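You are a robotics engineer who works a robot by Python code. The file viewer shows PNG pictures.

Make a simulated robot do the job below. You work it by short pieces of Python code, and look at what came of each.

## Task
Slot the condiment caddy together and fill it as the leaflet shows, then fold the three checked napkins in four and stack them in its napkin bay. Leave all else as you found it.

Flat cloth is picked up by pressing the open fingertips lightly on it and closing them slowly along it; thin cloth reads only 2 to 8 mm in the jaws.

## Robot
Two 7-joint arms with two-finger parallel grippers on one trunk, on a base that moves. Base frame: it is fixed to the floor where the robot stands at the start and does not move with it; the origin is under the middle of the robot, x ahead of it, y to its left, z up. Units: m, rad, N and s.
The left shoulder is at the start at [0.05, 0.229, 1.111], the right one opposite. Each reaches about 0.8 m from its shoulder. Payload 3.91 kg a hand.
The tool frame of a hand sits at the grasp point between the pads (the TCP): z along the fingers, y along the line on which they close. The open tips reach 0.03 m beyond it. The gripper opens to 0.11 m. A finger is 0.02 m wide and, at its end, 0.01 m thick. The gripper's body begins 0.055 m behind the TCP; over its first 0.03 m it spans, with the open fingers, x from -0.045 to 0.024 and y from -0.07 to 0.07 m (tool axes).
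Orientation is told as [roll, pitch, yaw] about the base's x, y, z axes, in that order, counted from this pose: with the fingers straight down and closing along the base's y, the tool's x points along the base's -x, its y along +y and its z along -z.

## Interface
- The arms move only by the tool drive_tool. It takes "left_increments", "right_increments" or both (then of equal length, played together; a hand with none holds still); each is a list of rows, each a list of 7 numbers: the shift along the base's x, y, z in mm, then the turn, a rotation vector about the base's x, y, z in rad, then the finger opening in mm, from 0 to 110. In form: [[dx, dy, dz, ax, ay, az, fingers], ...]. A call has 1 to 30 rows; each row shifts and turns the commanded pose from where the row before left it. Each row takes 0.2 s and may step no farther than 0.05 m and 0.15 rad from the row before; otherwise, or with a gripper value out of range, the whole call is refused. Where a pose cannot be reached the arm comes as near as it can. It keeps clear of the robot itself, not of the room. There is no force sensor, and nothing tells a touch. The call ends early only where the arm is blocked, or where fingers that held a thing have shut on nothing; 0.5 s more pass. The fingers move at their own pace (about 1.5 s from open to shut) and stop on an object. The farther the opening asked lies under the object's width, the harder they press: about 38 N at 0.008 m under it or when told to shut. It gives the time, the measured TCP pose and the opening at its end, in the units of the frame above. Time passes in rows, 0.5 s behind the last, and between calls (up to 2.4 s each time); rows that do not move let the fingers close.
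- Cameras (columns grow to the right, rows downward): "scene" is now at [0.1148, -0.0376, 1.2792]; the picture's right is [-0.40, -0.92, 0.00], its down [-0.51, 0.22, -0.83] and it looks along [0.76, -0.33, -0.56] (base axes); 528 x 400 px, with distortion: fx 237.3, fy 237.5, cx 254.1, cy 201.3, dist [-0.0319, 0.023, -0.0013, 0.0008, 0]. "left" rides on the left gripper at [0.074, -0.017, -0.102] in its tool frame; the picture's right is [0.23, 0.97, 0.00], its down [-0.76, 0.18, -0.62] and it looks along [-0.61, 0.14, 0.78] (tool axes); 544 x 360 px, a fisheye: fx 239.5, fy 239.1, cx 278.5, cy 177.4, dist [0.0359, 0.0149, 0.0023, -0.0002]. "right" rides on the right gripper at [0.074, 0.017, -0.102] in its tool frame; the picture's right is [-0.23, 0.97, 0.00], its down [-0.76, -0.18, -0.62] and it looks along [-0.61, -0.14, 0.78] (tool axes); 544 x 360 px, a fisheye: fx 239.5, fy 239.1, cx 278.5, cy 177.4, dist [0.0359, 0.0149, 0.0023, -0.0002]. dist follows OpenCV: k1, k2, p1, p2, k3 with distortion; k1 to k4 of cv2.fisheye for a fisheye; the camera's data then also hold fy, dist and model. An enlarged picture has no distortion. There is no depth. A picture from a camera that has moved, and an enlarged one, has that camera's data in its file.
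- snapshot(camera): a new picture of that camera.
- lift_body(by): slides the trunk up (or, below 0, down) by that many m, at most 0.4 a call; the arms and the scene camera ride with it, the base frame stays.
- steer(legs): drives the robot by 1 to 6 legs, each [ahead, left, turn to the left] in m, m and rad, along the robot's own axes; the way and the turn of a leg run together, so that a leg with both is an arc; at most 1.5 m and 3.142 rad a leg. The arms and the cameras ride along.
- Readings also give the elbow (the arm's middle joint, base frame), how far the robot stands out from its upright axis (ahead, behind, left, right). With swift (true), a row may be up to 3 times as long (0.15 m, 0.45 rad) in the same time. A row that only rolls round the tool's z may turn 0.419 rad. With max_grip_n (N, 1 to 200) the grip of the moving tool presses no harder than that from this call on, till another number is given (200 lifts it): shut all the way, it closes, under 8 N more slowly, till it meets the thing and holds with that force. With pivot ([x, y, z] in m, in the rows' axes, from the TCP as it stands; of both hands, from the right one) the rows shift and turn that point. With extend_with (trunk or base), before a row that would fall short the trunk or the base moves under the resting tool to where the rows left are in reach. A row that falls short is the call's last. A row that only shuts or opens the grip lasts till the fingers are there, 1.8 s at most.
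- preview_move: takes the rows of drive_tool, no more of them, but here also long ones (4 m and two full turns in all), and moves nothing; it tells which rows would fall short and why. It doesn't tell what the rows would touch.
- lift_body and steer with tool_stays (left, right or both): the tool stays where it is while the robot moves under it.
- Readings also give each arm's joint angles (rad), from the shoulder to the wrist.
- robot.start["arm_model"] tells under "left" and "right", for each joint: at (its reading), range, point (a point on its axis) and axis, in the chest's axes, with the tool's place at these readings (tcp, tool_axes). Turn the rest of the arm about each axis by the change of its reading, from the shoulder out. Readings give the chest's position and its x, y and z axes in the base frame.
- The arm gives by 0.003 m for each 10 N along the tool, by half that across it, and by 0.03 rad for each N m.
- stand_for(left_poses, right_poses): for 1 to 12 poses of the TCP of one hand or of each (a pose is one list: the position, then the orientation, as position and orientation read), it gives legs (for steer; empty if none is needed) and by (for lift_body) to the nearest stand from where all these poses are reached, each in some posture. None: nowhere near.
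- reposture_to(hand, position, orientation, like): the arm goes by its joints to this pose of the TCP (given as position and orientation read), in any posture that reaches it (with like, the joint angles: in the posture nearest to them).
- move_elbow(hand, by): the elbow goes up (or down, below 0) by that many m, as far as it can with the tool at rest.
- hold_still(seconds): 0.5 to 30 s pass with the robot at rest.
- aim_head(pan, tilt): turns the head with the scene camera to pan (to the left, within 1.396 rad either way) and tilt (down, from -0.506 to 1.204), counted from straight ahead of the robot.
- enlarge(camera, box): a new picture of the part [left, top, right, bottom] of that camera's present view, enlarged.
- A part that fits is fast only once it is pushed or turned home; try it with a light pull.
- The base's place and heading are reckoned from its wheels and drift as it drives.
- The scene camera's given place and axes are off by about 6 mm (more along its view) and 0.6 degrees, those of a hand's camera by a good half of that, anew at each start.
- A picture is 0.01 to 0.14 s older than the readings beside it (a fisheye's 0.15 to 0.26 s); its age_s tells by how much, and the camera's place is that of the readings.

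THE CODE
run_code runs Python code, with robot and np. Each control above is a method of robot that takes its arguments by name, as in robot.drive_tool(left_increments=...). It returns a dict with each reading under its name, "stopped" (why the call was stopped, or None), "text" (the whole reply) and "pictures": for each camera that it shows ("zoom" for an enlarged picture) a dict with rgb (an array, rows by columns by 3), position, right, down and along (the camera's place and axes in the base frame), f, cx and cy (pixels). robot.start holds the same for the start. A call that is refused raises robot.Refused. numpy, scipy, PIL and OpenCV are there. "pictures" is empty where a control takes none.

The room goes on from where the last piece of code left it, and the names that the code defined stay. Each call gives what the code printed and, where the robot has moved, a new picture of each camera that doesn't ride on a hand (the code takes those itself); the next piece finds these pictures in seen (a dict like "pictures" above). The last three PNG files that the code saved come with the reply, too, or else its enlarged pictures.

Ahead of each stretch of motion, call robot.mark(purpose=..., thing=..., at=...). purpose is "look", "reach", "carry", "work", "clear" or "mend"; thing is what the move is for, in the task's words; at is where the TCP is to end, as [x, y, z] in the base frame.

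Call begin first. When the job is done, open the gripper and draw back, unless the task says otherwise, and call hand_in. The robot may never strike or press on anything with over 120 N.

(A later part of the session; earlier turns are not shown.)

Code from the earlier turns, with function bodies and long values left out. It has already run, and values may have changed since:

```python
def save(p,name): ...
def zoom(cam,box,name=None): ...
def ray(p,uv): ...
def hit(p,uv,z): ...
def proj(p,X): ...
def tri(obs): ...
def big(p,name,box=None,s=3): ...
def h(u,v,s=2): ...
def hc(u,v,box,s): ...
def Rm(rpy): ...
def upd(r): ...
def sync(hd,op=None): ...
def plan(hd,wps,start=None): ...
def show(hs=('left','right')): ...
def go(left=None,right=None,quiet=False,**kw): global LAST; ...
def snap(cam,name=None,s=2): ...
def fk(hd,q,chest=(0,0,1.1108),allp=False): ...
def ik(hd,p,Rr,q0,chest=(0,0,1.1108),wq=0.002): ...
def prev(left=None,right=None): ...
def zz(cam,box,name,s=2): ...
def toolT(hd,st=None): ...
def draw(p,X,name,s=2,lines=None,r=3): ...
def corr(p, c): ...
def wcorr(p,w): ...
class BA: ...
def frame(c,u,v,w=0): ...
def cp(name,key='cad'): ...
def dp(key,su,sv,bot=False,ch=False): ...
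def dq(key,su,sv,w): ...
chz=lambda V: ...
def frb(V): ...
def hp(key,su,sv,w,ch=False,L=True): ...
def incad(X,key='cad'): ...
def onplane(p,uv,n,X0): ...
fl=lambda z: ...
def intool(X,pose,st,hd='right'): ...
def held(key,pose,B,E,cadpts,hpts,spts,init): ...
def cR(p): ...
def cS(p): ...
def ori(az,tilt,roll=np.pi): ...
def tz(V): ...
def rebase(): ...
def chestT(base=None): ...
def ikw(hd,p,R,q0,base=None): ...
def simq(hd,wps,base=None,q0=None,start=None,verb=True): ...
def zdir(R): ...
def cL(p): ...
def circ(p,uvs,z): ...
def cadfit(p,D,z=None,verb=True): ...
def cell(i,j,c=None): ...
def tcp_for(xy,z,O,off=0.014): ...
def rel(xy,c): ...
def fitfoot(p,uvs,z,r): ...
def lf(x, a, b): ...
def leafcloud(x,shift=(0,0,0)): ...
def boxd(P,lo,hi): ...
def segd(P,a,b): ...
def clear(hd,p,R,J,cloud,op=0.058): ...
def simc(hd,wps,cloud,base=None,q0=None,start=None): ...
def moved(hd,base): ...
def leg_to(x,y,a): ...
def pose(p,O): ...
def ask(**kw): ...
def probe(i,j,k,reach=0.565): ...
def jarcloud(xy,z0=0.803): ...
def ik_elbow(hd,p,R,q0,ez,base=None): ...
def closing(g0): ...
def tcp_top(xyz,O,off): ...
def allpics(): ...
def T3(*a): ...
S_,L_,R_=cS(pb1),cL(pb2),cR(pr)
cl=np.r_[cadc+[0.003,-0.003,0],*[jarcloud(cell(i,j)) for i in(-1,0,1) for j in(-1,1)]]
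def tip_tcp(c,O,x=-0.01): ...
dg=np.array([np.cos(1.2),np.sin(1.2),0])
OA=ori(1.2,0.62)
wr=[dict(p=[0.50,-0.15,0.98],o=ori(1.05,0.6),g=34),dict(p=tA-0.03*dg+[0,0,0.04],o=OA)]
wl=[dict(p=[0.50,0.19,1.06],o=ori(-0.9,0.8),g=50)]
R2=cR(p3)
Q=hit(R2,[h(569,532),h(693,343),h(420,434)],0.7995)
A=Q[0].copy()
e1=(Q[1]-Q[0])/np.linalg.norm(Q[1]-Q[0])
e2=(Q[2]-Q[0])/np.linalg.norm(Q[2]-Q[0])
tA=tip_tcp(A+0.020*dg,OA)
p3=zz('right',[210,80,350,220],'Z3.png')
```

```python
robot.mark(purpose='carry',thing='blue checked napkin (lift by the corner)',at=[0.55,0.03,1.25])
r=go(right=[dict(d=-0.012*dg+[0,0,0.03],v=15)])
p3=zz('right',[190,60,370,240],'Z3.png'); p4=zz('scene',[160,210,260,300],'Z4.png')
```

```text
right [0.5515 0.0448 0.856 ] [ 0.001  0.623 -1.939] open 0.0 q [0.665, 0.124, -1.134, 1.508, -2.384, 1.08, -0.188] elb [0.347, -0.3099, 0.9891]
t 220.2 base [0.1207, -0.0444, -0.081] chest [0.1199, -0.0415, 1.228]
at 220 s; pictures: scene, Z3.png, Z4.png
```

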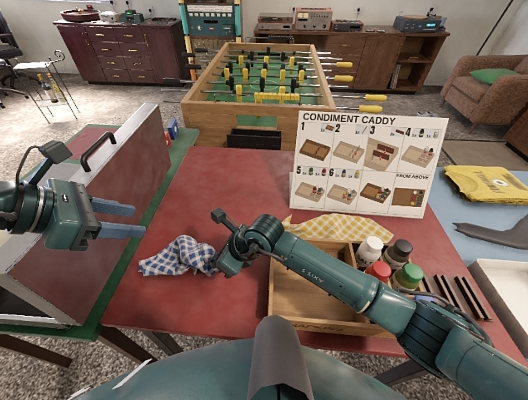

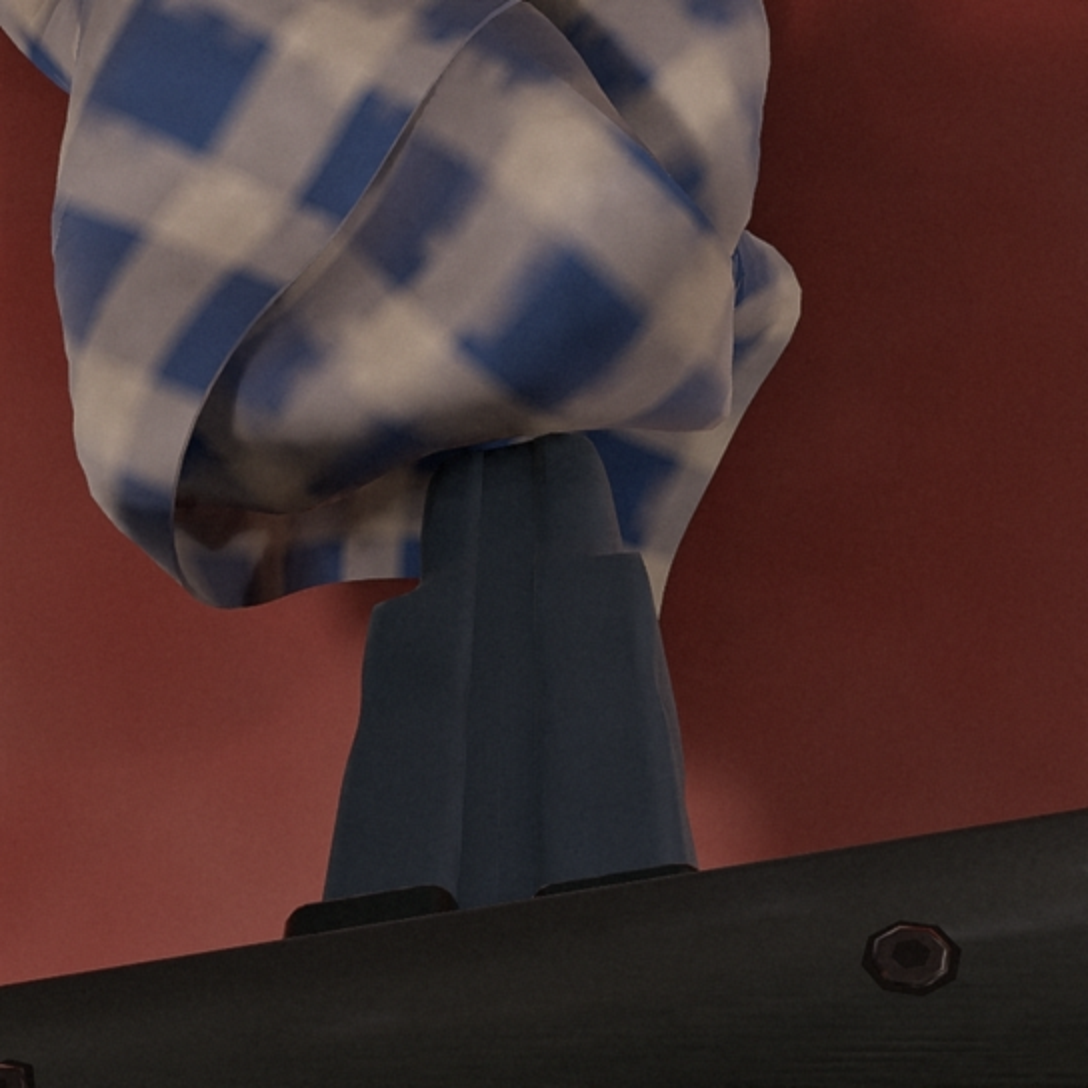

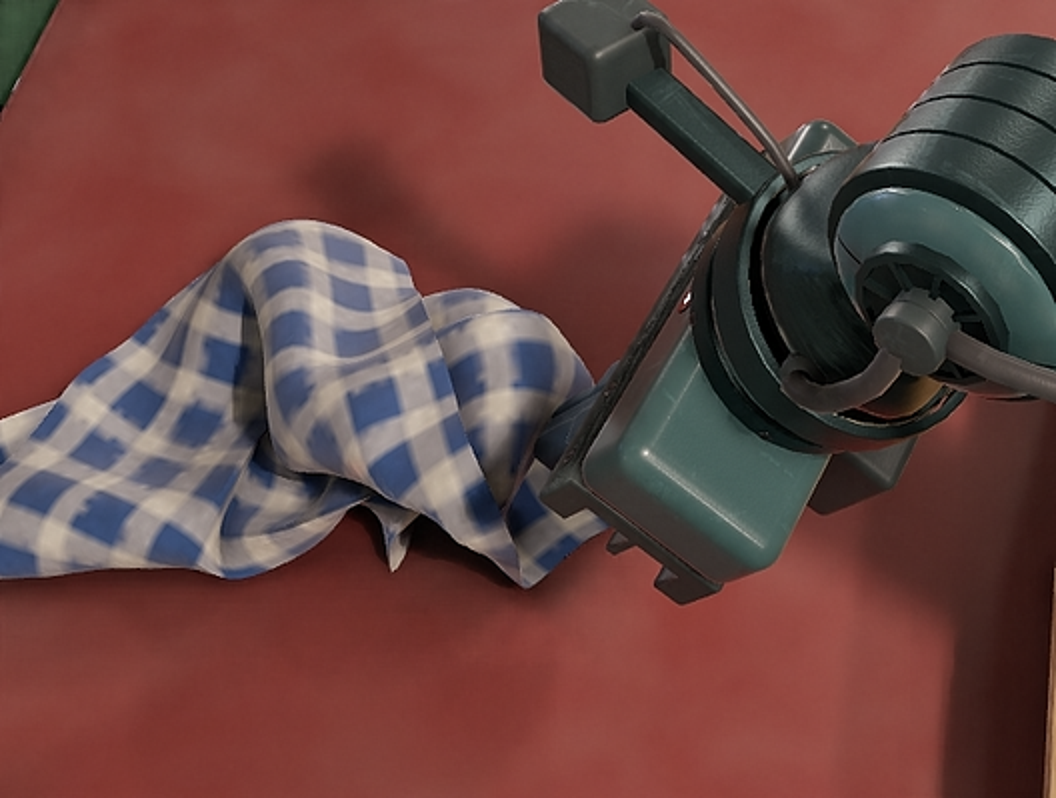

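```python
print(hit(cR(p3),[h(660,615),h(690,520),h(740,410),h(800,310),h(415,580),h(330,583),h(225,608)],0.7995))
print(hit(R2,[h(569,532),h(693,343),h(788,205)],0.7995))
p4=zz('left',[250,70,370,170],'Z4.png')
```

```text
[[0.5642 0.0452 0.7995]
 [0.5748 0.0544 0.7995]
 [0.5885 0.0637 0.7995]
 [0.6024 0.0709 0.7995]
 [0.5367 0.0682 0.7995]
 [0.5256 0.0746 0.7995]
 [0.51   0.08   0.7995]]
[[0.5519 0.0462 0.7995]
 [0.5822 0.0599 0.7995]
 [0.604  0.0692 0.7995]]
at 220 s; pictures: Z4.png
```

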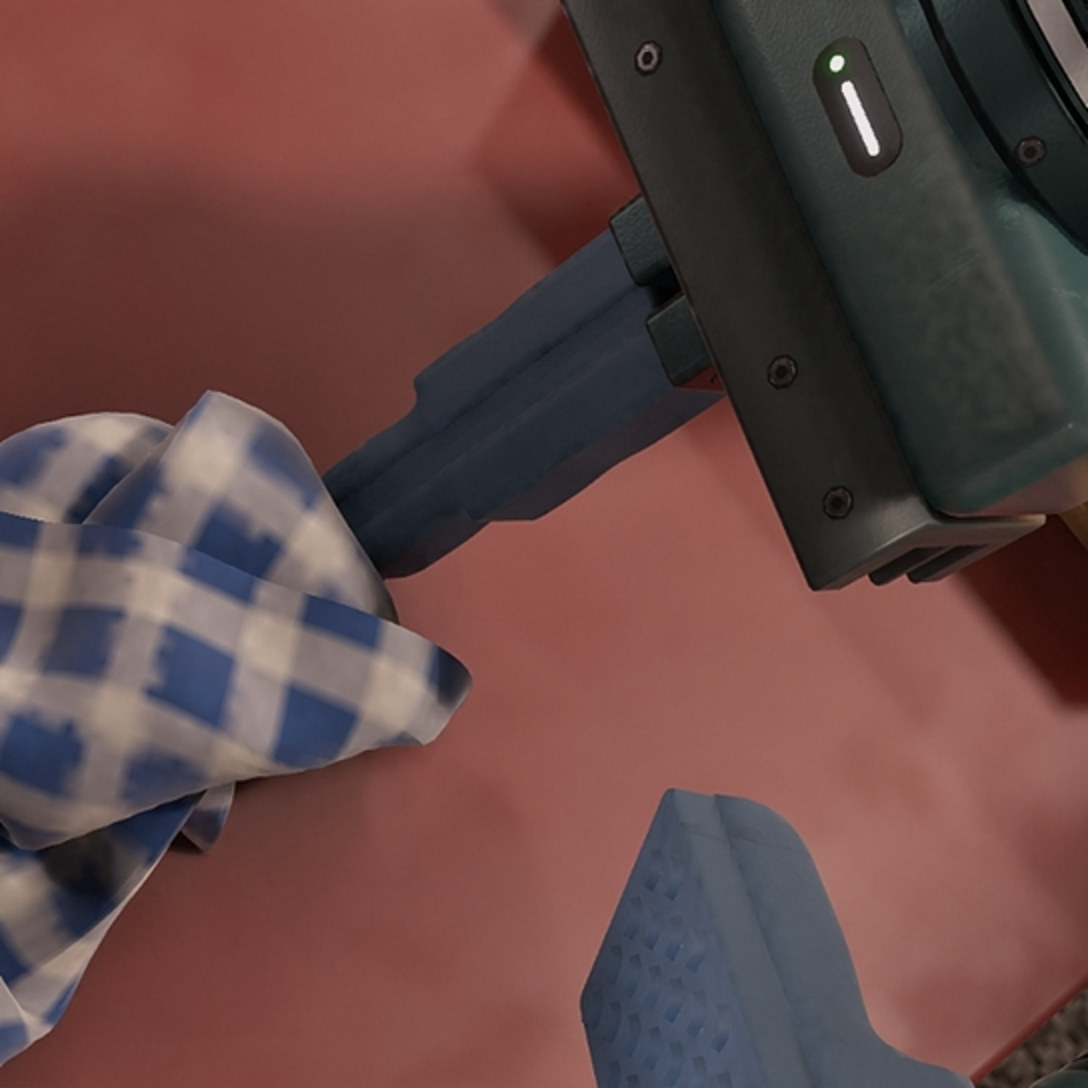

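```python
r=go(right=[dict(d=[-0.005,-0.03,0.09],v=22)])
p3=snap('right','Z3.png'); p4=zz('scene',[120,160,300,300],'Z4.png')
```

```text
right [0.5466 0.0148 0.9454] [ 0.002  0.623 -1.942] open 0.0 q [0.742, 0.206, -1.038, 1.758, -2.304, 1.3, -0.099] elb [0.3629, -0.337, 1.01]
t 221.7 base [0.1207, -0.0444, -0.081] chest [0.12, -0.0414, 1.2292]
at 222 s; pictures: scene, Z3.png, Z4.png
```

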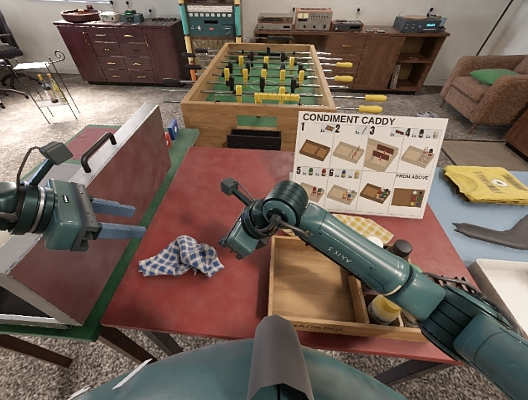

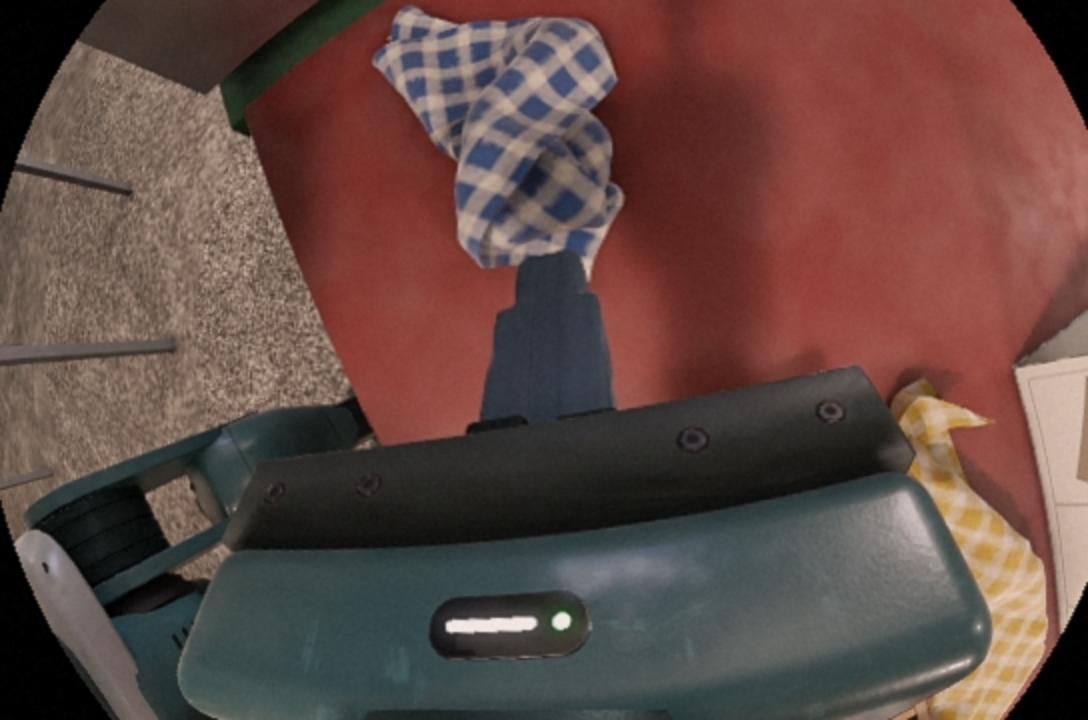

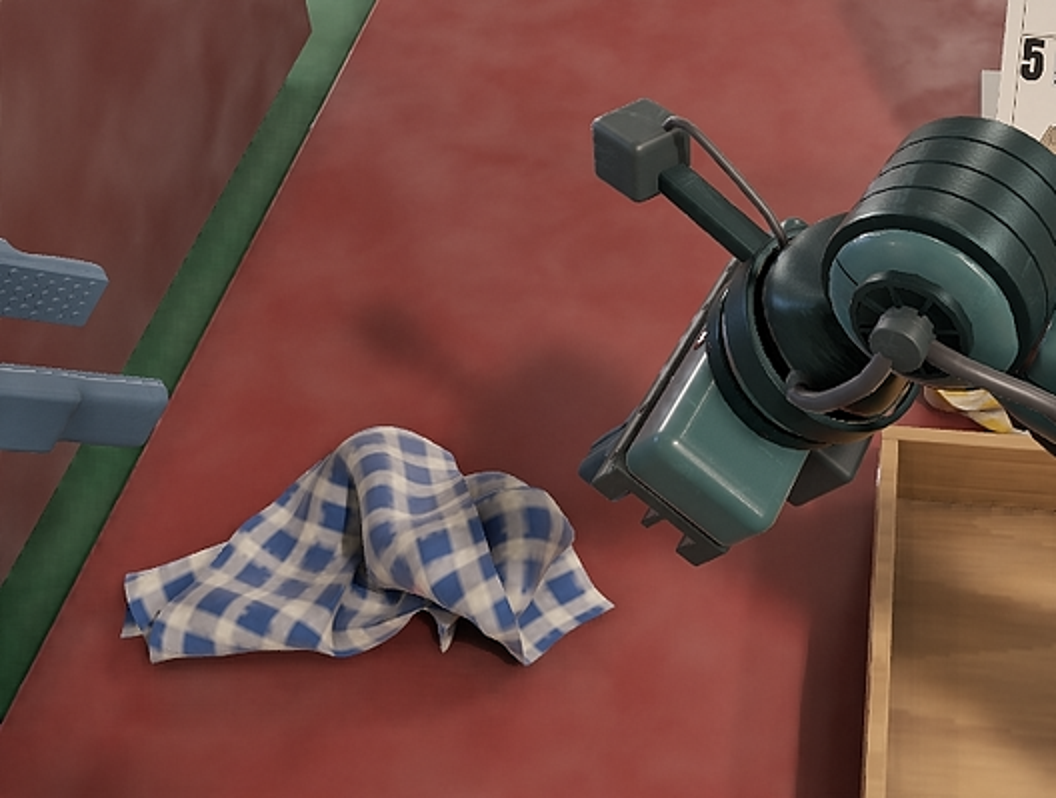

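```python
pS2=zz('scene',[170,228,240,288],'Z4.png'); pR2=zz('right',[210,40,340,170],'Z3.png'); pL2=zz('left',[250,70,350,170],'Z2.png')
```

```text
at 222 s; pictures: Z4.png, Z3.png, Z2.png
```

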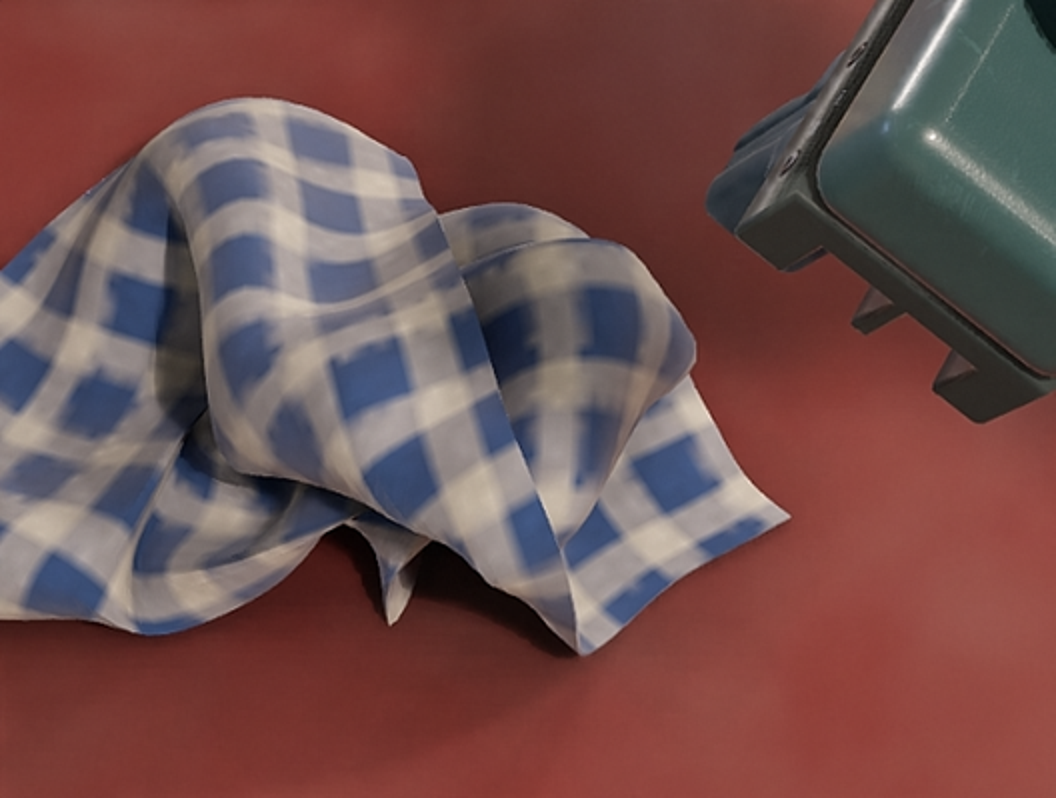

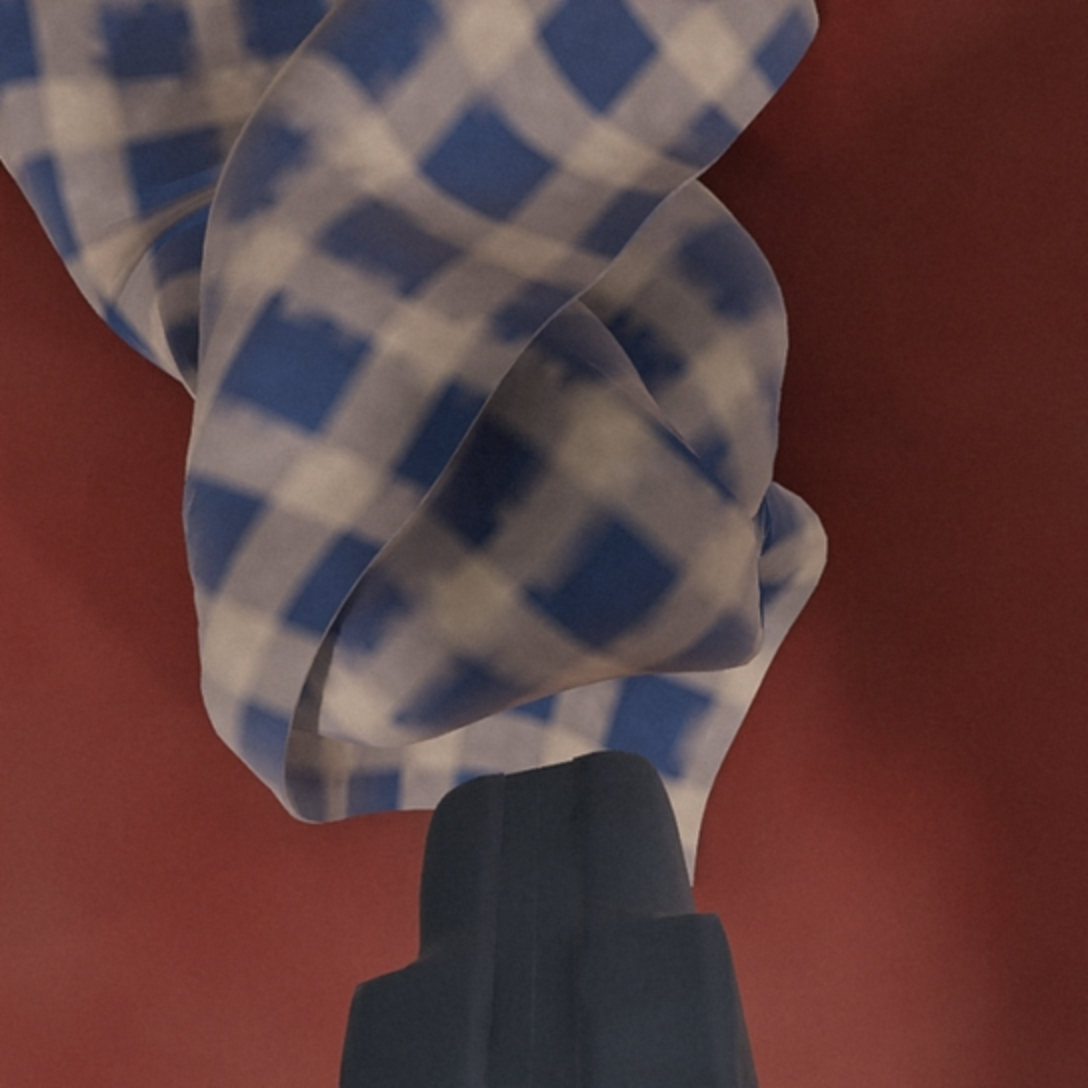

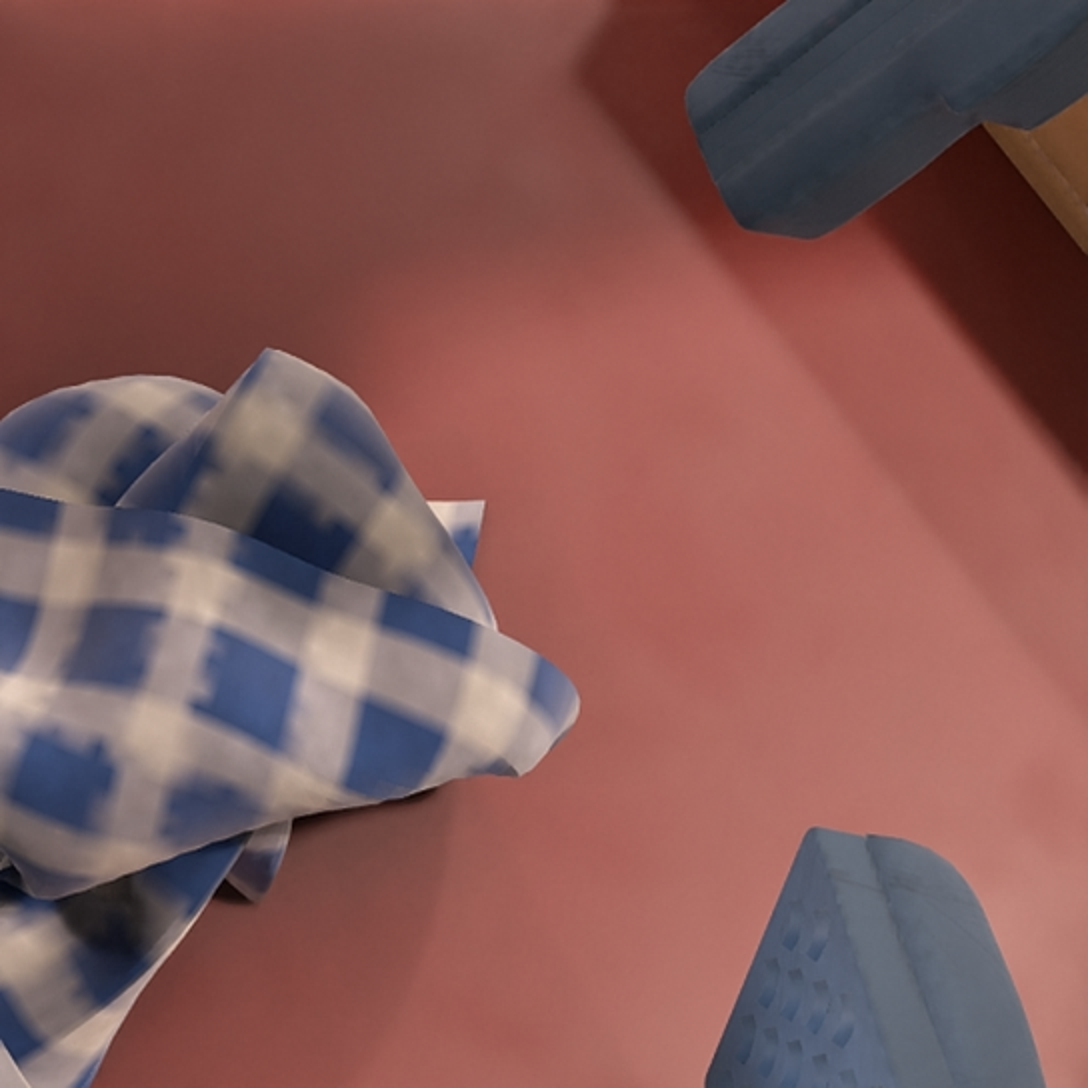

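```python
S_,L_,R_=cS(pS2),cL(pL2),cR(pR2)
print('A',T3((S_,(790,517)),(L_,(485,501))))
print('B',T3((S_,(583,655)),(L_,(580,705)),(R_,(305,820))))
print('over',T3((S_,(696,352)),(R_,(760,655))), T3((S_,(566,548)),(R_,(345,740))))
print(hit(S_,[h(790,517),h(745,475),h(692,378),h(690,573)],0.7995))
print(hit(R_,[h(694,885),h(712,790),h(770,660),h(430,810)],0.7995))
print(hit(R_,[h(760,655),h(650,672),h(560,692),h(400,745)],0.83))
```

```text
A (array([0.5608, 0.0376, 0.7945]), [0.0009, 0.0009])
B (array([0.5178, 0.0682, 0.8293]), [0.0056, 0.006, 0.0031])
over (array([0.585 , 0.0582, 0.8157]), [0.0, 0.0]) (array([0.5298, 0.0745, 0.8359]), [0.0013, 0.0013])
[[0.5572 0.0372 0.7995]
 [0.5665 0.0474 0.7995]
 [0.5888 0.0612 0.7995]
 [0.5445 0.0558 0.7995]]
[[0.5595 0.0369 0.7995]
 [0.5694 0.0478 0.7995]
 [0.5872 0.0598 0.7995]
 [0.5304 0.0693 0.7995]]
[[0.5838 0.0555 0.83  ]
 [0.5701 0.0618 0.83  ]
 [0.5582 0.0664 0.83  ]
 [0.5353 0.0726 0.83  ]]
at 222 s; pictures: none, as the robot has not moved
```

```python
A=np.array([0.559,0.037,0.7988]); dg=np.array([np.cos(1.48),np.sin(1.48),0])
OA=ori(1.48,0.03); tA=A+0.028*dg+[0,0,0.030]; print(tA)
wr=[dict(p=tA-0.028*dg+[0,0,0.035],o=OA,g=40),dict(p=tA-0.022*dg+[0,0,0.008],v=18),dict(p=tA+[0,0,0.005],v=12),dict(p=tA+[0,0,-0.0025],n=2)]
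simc('right',wr,cl); r=prev(right=wr)
robot.mark(purpose='mend',thing='blue checked napkin (pinch the corner again)',at=[float(x) for x in tA])
r=go(right=wr)
p3=zz('right',[200,80,360,240],'Z3.png'); p4=zz('scene',[170,228,250,298],'Z4.png')
```

```text
[0.5615 0.0649 0.8288]
[0.559 0.037 0.864] [ 0.95 -0.15 -1.29  1.12 -2.27  1.57 -0.39] 0.0 elb [ 0.41 -0.23  1.06] wr [0.56 0.03 1.05] 0.058 upper
[0.56  0.043 0.837] [ 0.93 -0.19 -1.31  1.03 -2.29  1.5  -0.42] 0.0 elb [ 0.4  -0.22  1.05] wr [0.56 0.04 1.03] 0.081 box
[0.562 0.065 0.834] [ 0.94 -0.27 -1.32  0.9  -2.29  1.47 -0.44] 0.0 elb [ 0.4  -0.19  1.06] wr [0.56 0.06 1.02] 0.09 box
[0.562 0.065 0.826] [ 0.93 -0.28 -1.32  0.88 -2.3   1.45 -0.45] 0.0 elb [ 0.4  -0.19  1.06] wr [0.56 0.06 1.02] 0.097 box
every row is in reach
right [0.5622 0.0662 0.8308] [ 0.005  0.033 -1.663] open 0.0398 q [0.948, -0.278, -1.347, 0.883, -2.269, 1.443, -0.433] elb [0.3998, -0.1899, 1.062]
t 224.2 base [0.1207, -0.0445, -0.081] chest [0.1191, -0.0419, 1.2295]
at 224 s; pictures: scene, Z3.png, Z4.png
```

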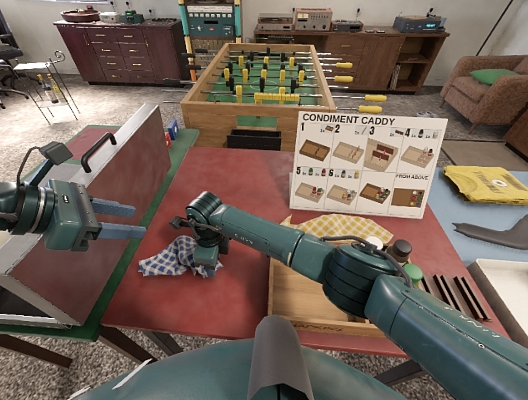

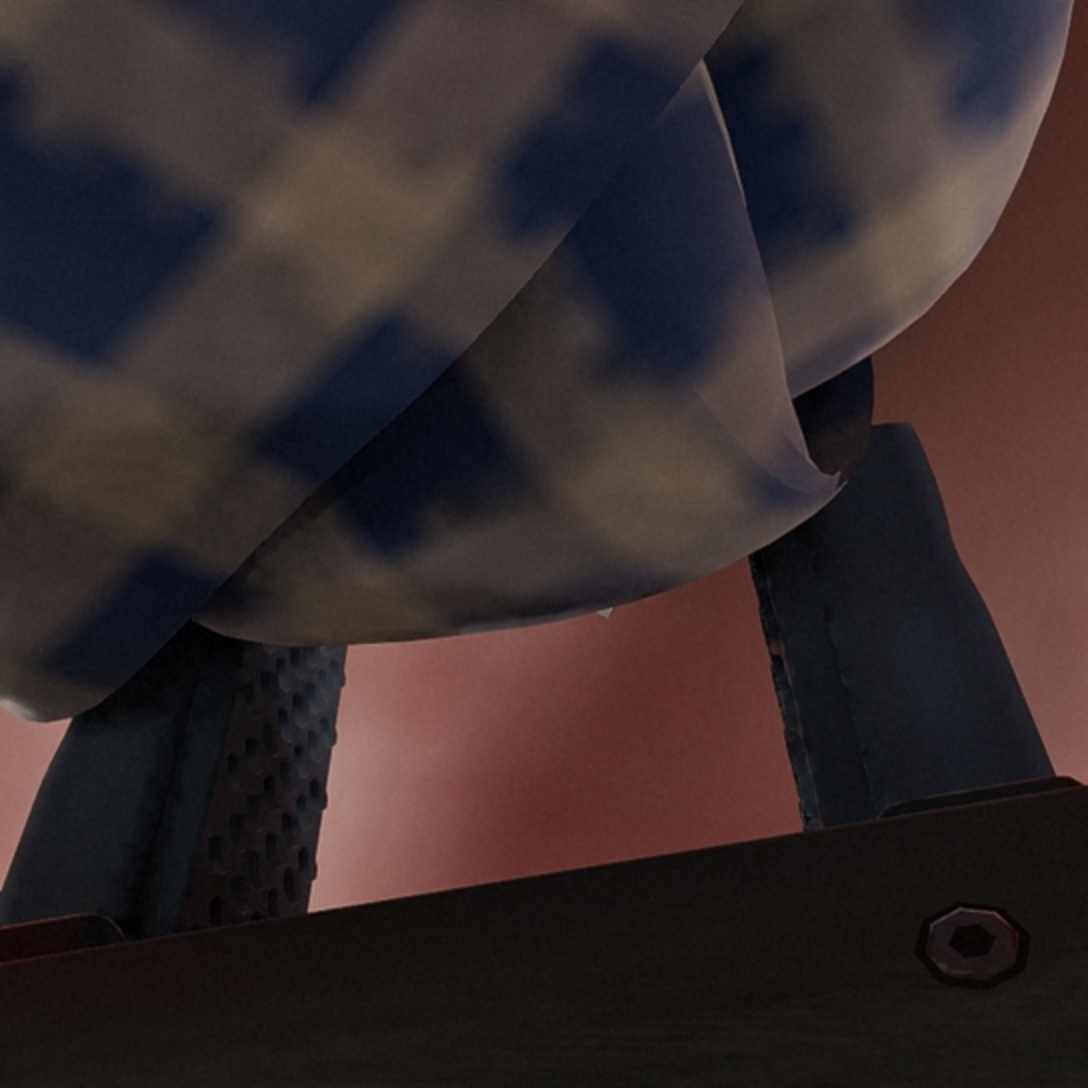

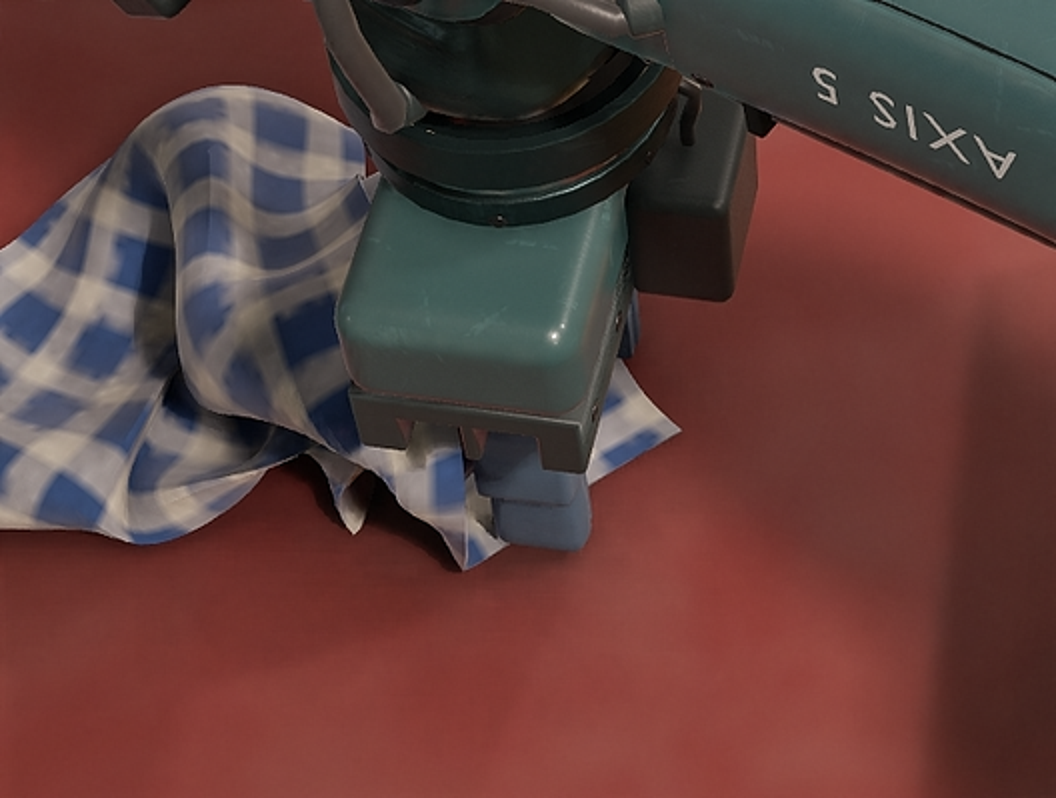

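```python
robot.mark(purpose='work',thing='blue checked napkin (pinch the corner)',at=[float(x) for x in tA])
r=go(right=[dict(d=[0,0,0.002],n=1)]+closing(40))
p3=zz('right',[200,80,360,240],'Z3.png'); p4=zz('scene',[170,228,250,298],'Z4.png')
```

```text
right [0.563  0.0662 0.8307] [ 0.002  0.035 -1.658] open 0.0016 q [0.949, -0.278, -1.346, 0.88, -2.264, 1.442, -0.442] elb [0.3999, -0.1892, 1.0629]
t 226.7 base [0.1207, -0.0444, -0.081] chest [0.1195, -0.0417, 1.2293]
at 227 s; pictures: scene, Z3.png, Z4.png
```

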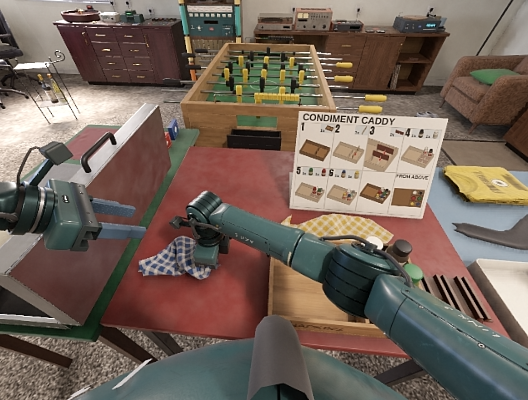

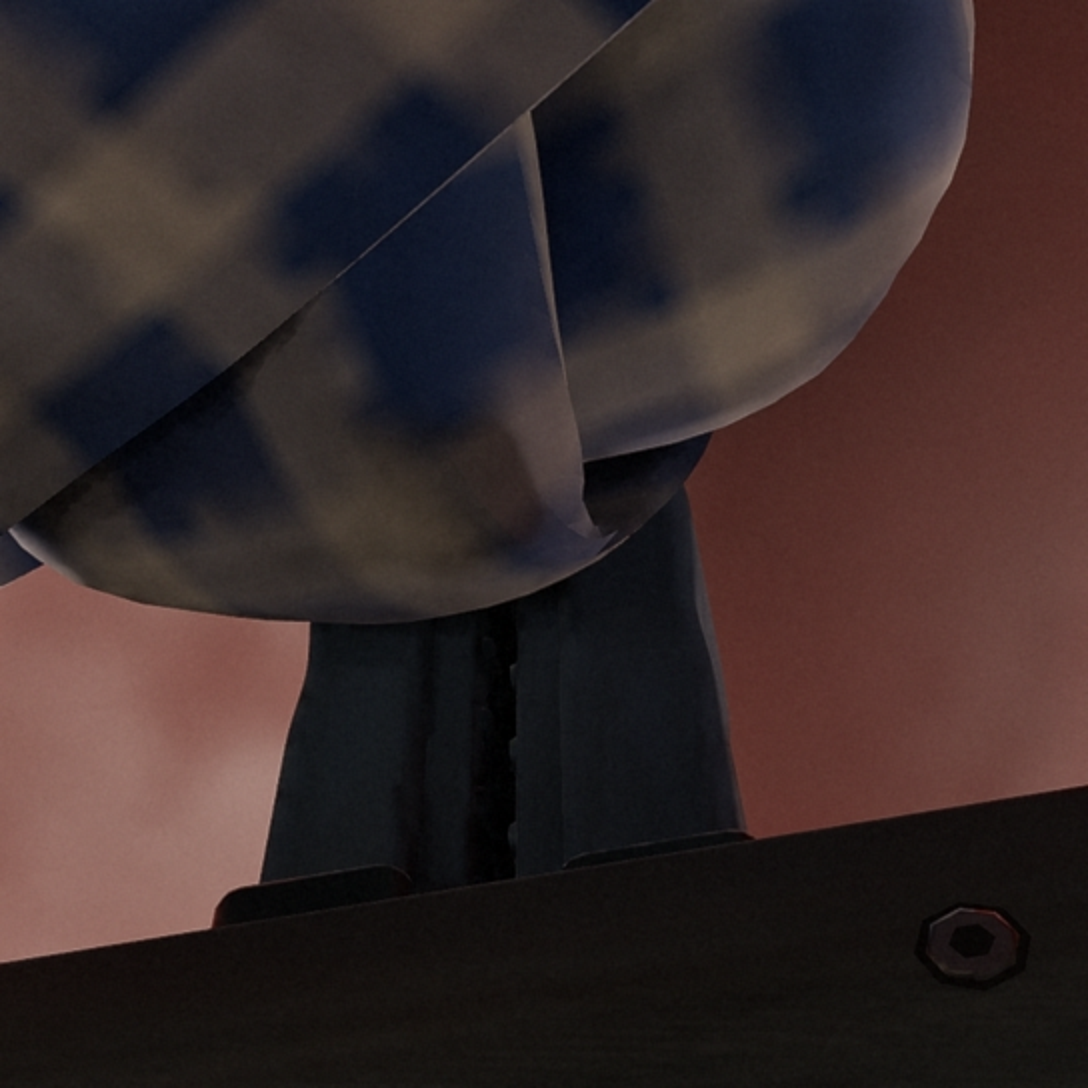

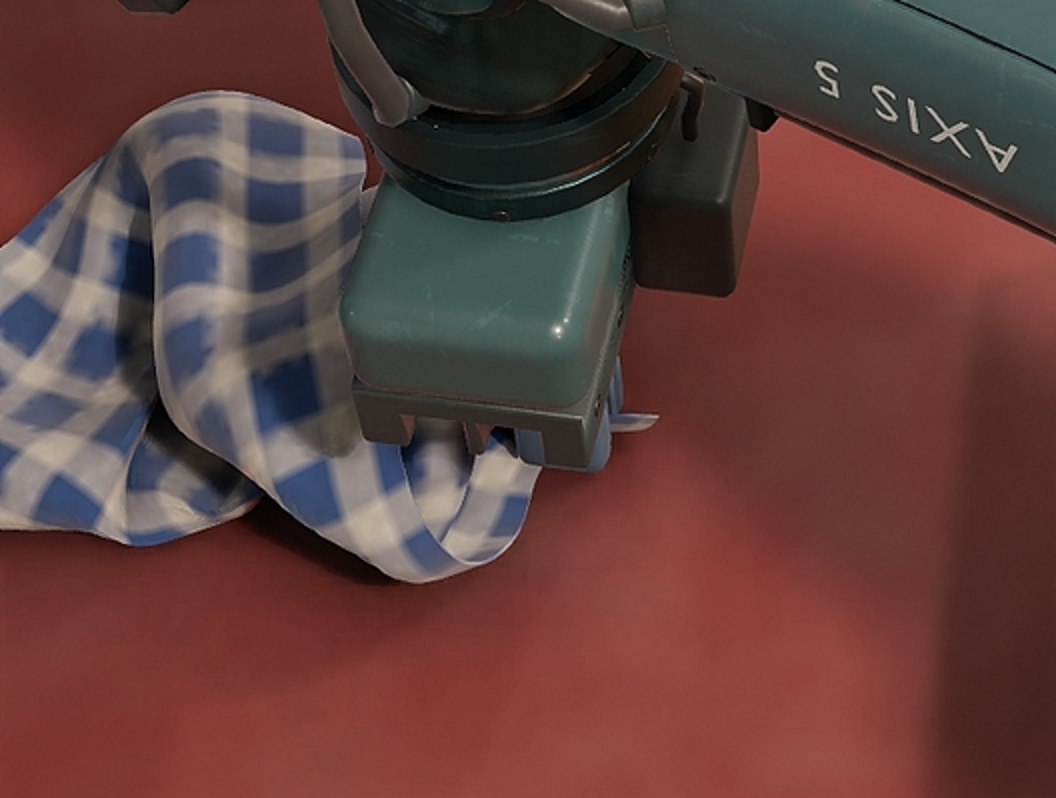

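```python
wr=[dict(d=[0.005,-0.02,0.10],v=25,o=ori(1.4,0.15)),dict(p=[0.60,-0.01,1.28],o=ori(1.1,0.7),v=32)]
simc('right',wr,cl); r=prev(right=wr)
robot.mark(purpose='carry',thing='blue checked napkin (lift by the corner)',at=[0.60,-0.01,1.28])
r=go(right=wr)
pS=snap('scene','Z4.png'); pL=snap('left','Z3.png'); pR=snap('right','Z2.png')
```

```text
[0.567 0.045 0.928] [ 1.02 -0.11 -1.21  1.26 -2.19  1.61 -0.27] 0.0 elb [ 0.42 -0.24  1.07] wr [0.56 0.02 1.12] 0.1 box
[ 0.6  -0.01  1.28] [ 1.4   0.01 -0.64  1.54 -1.96  1.78  0.07] 0.0 elb [ 0.46 -0.29  1.19] wr [ 0.54 -0.12  1.43] 0.117 upper
every row is in reach
right [ 0.601  -0.0092  1.2793] [-0.004  0.696 -2.047] open 0.0014 q [1.419, 0.03, -0.665, 1.536, -1.932, 1.756, 0.082] elb [0.4599, -0.2951, 1.1979]
t 230.7 base [0.1207, -0.0444, -0.081] chest [0.12, -0.0414, 1.229]
at 232 s; pictures: scene, Z4.png, Z3.png, Z2.png
```

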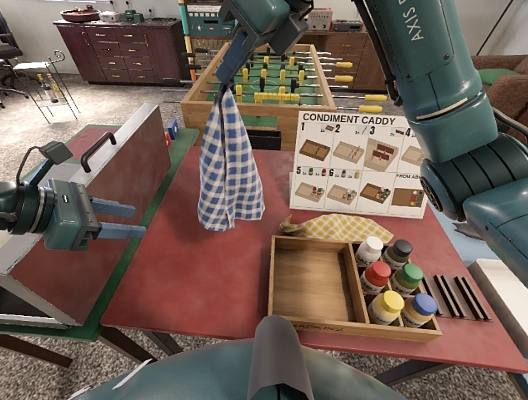

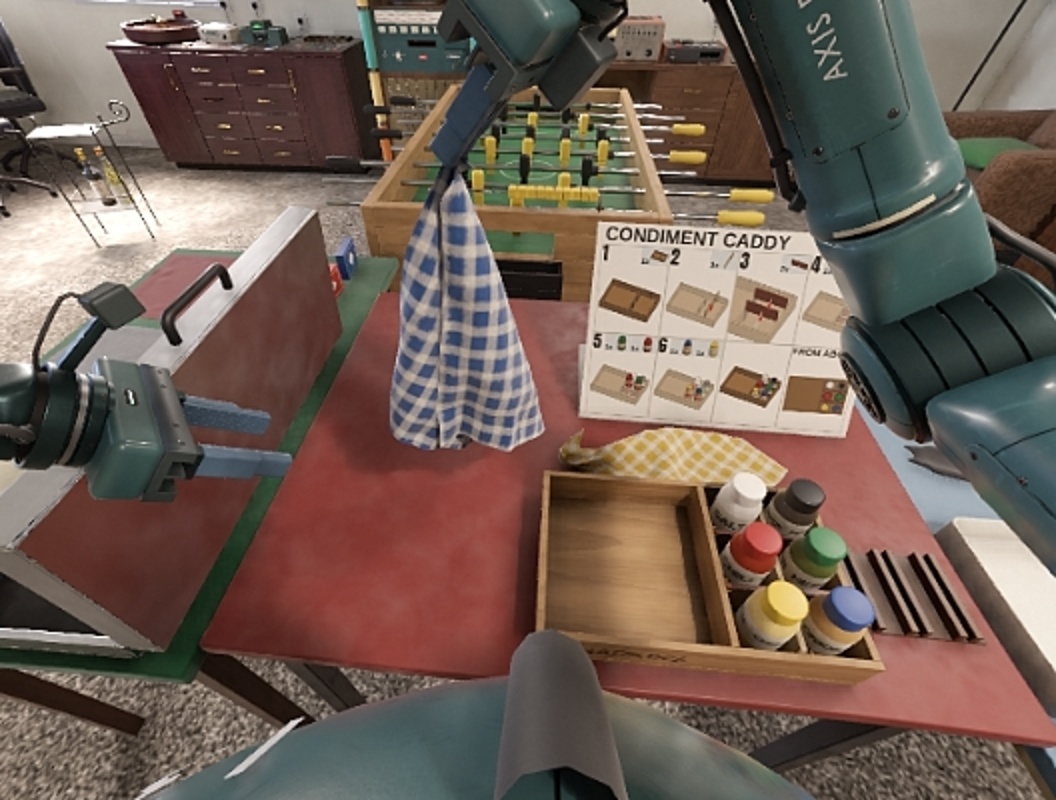

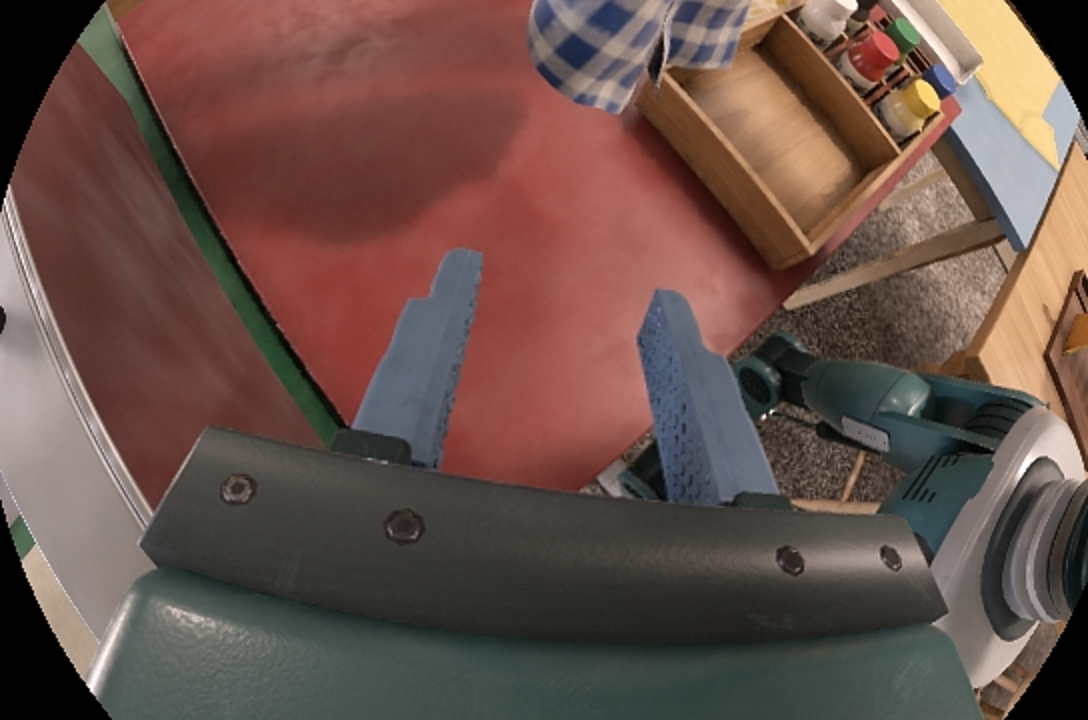

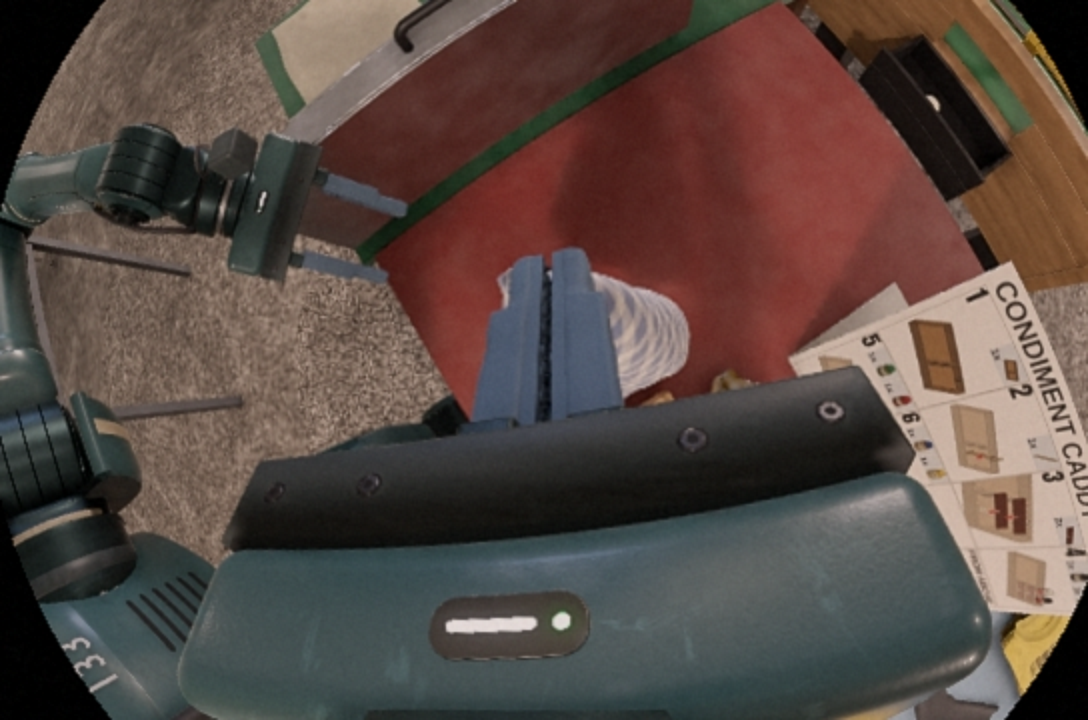

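```python
pS1=zz('scene',[160,75,300,240],'Z2.png'); pS2=zz('scene',[188,175,278,240],'Z4.png'); pL2=zz('left',[255,0,385,70],'Z3.png')
```

```text
at 235 s; pictures: Z2.png, Z4.png, Z3.png
```

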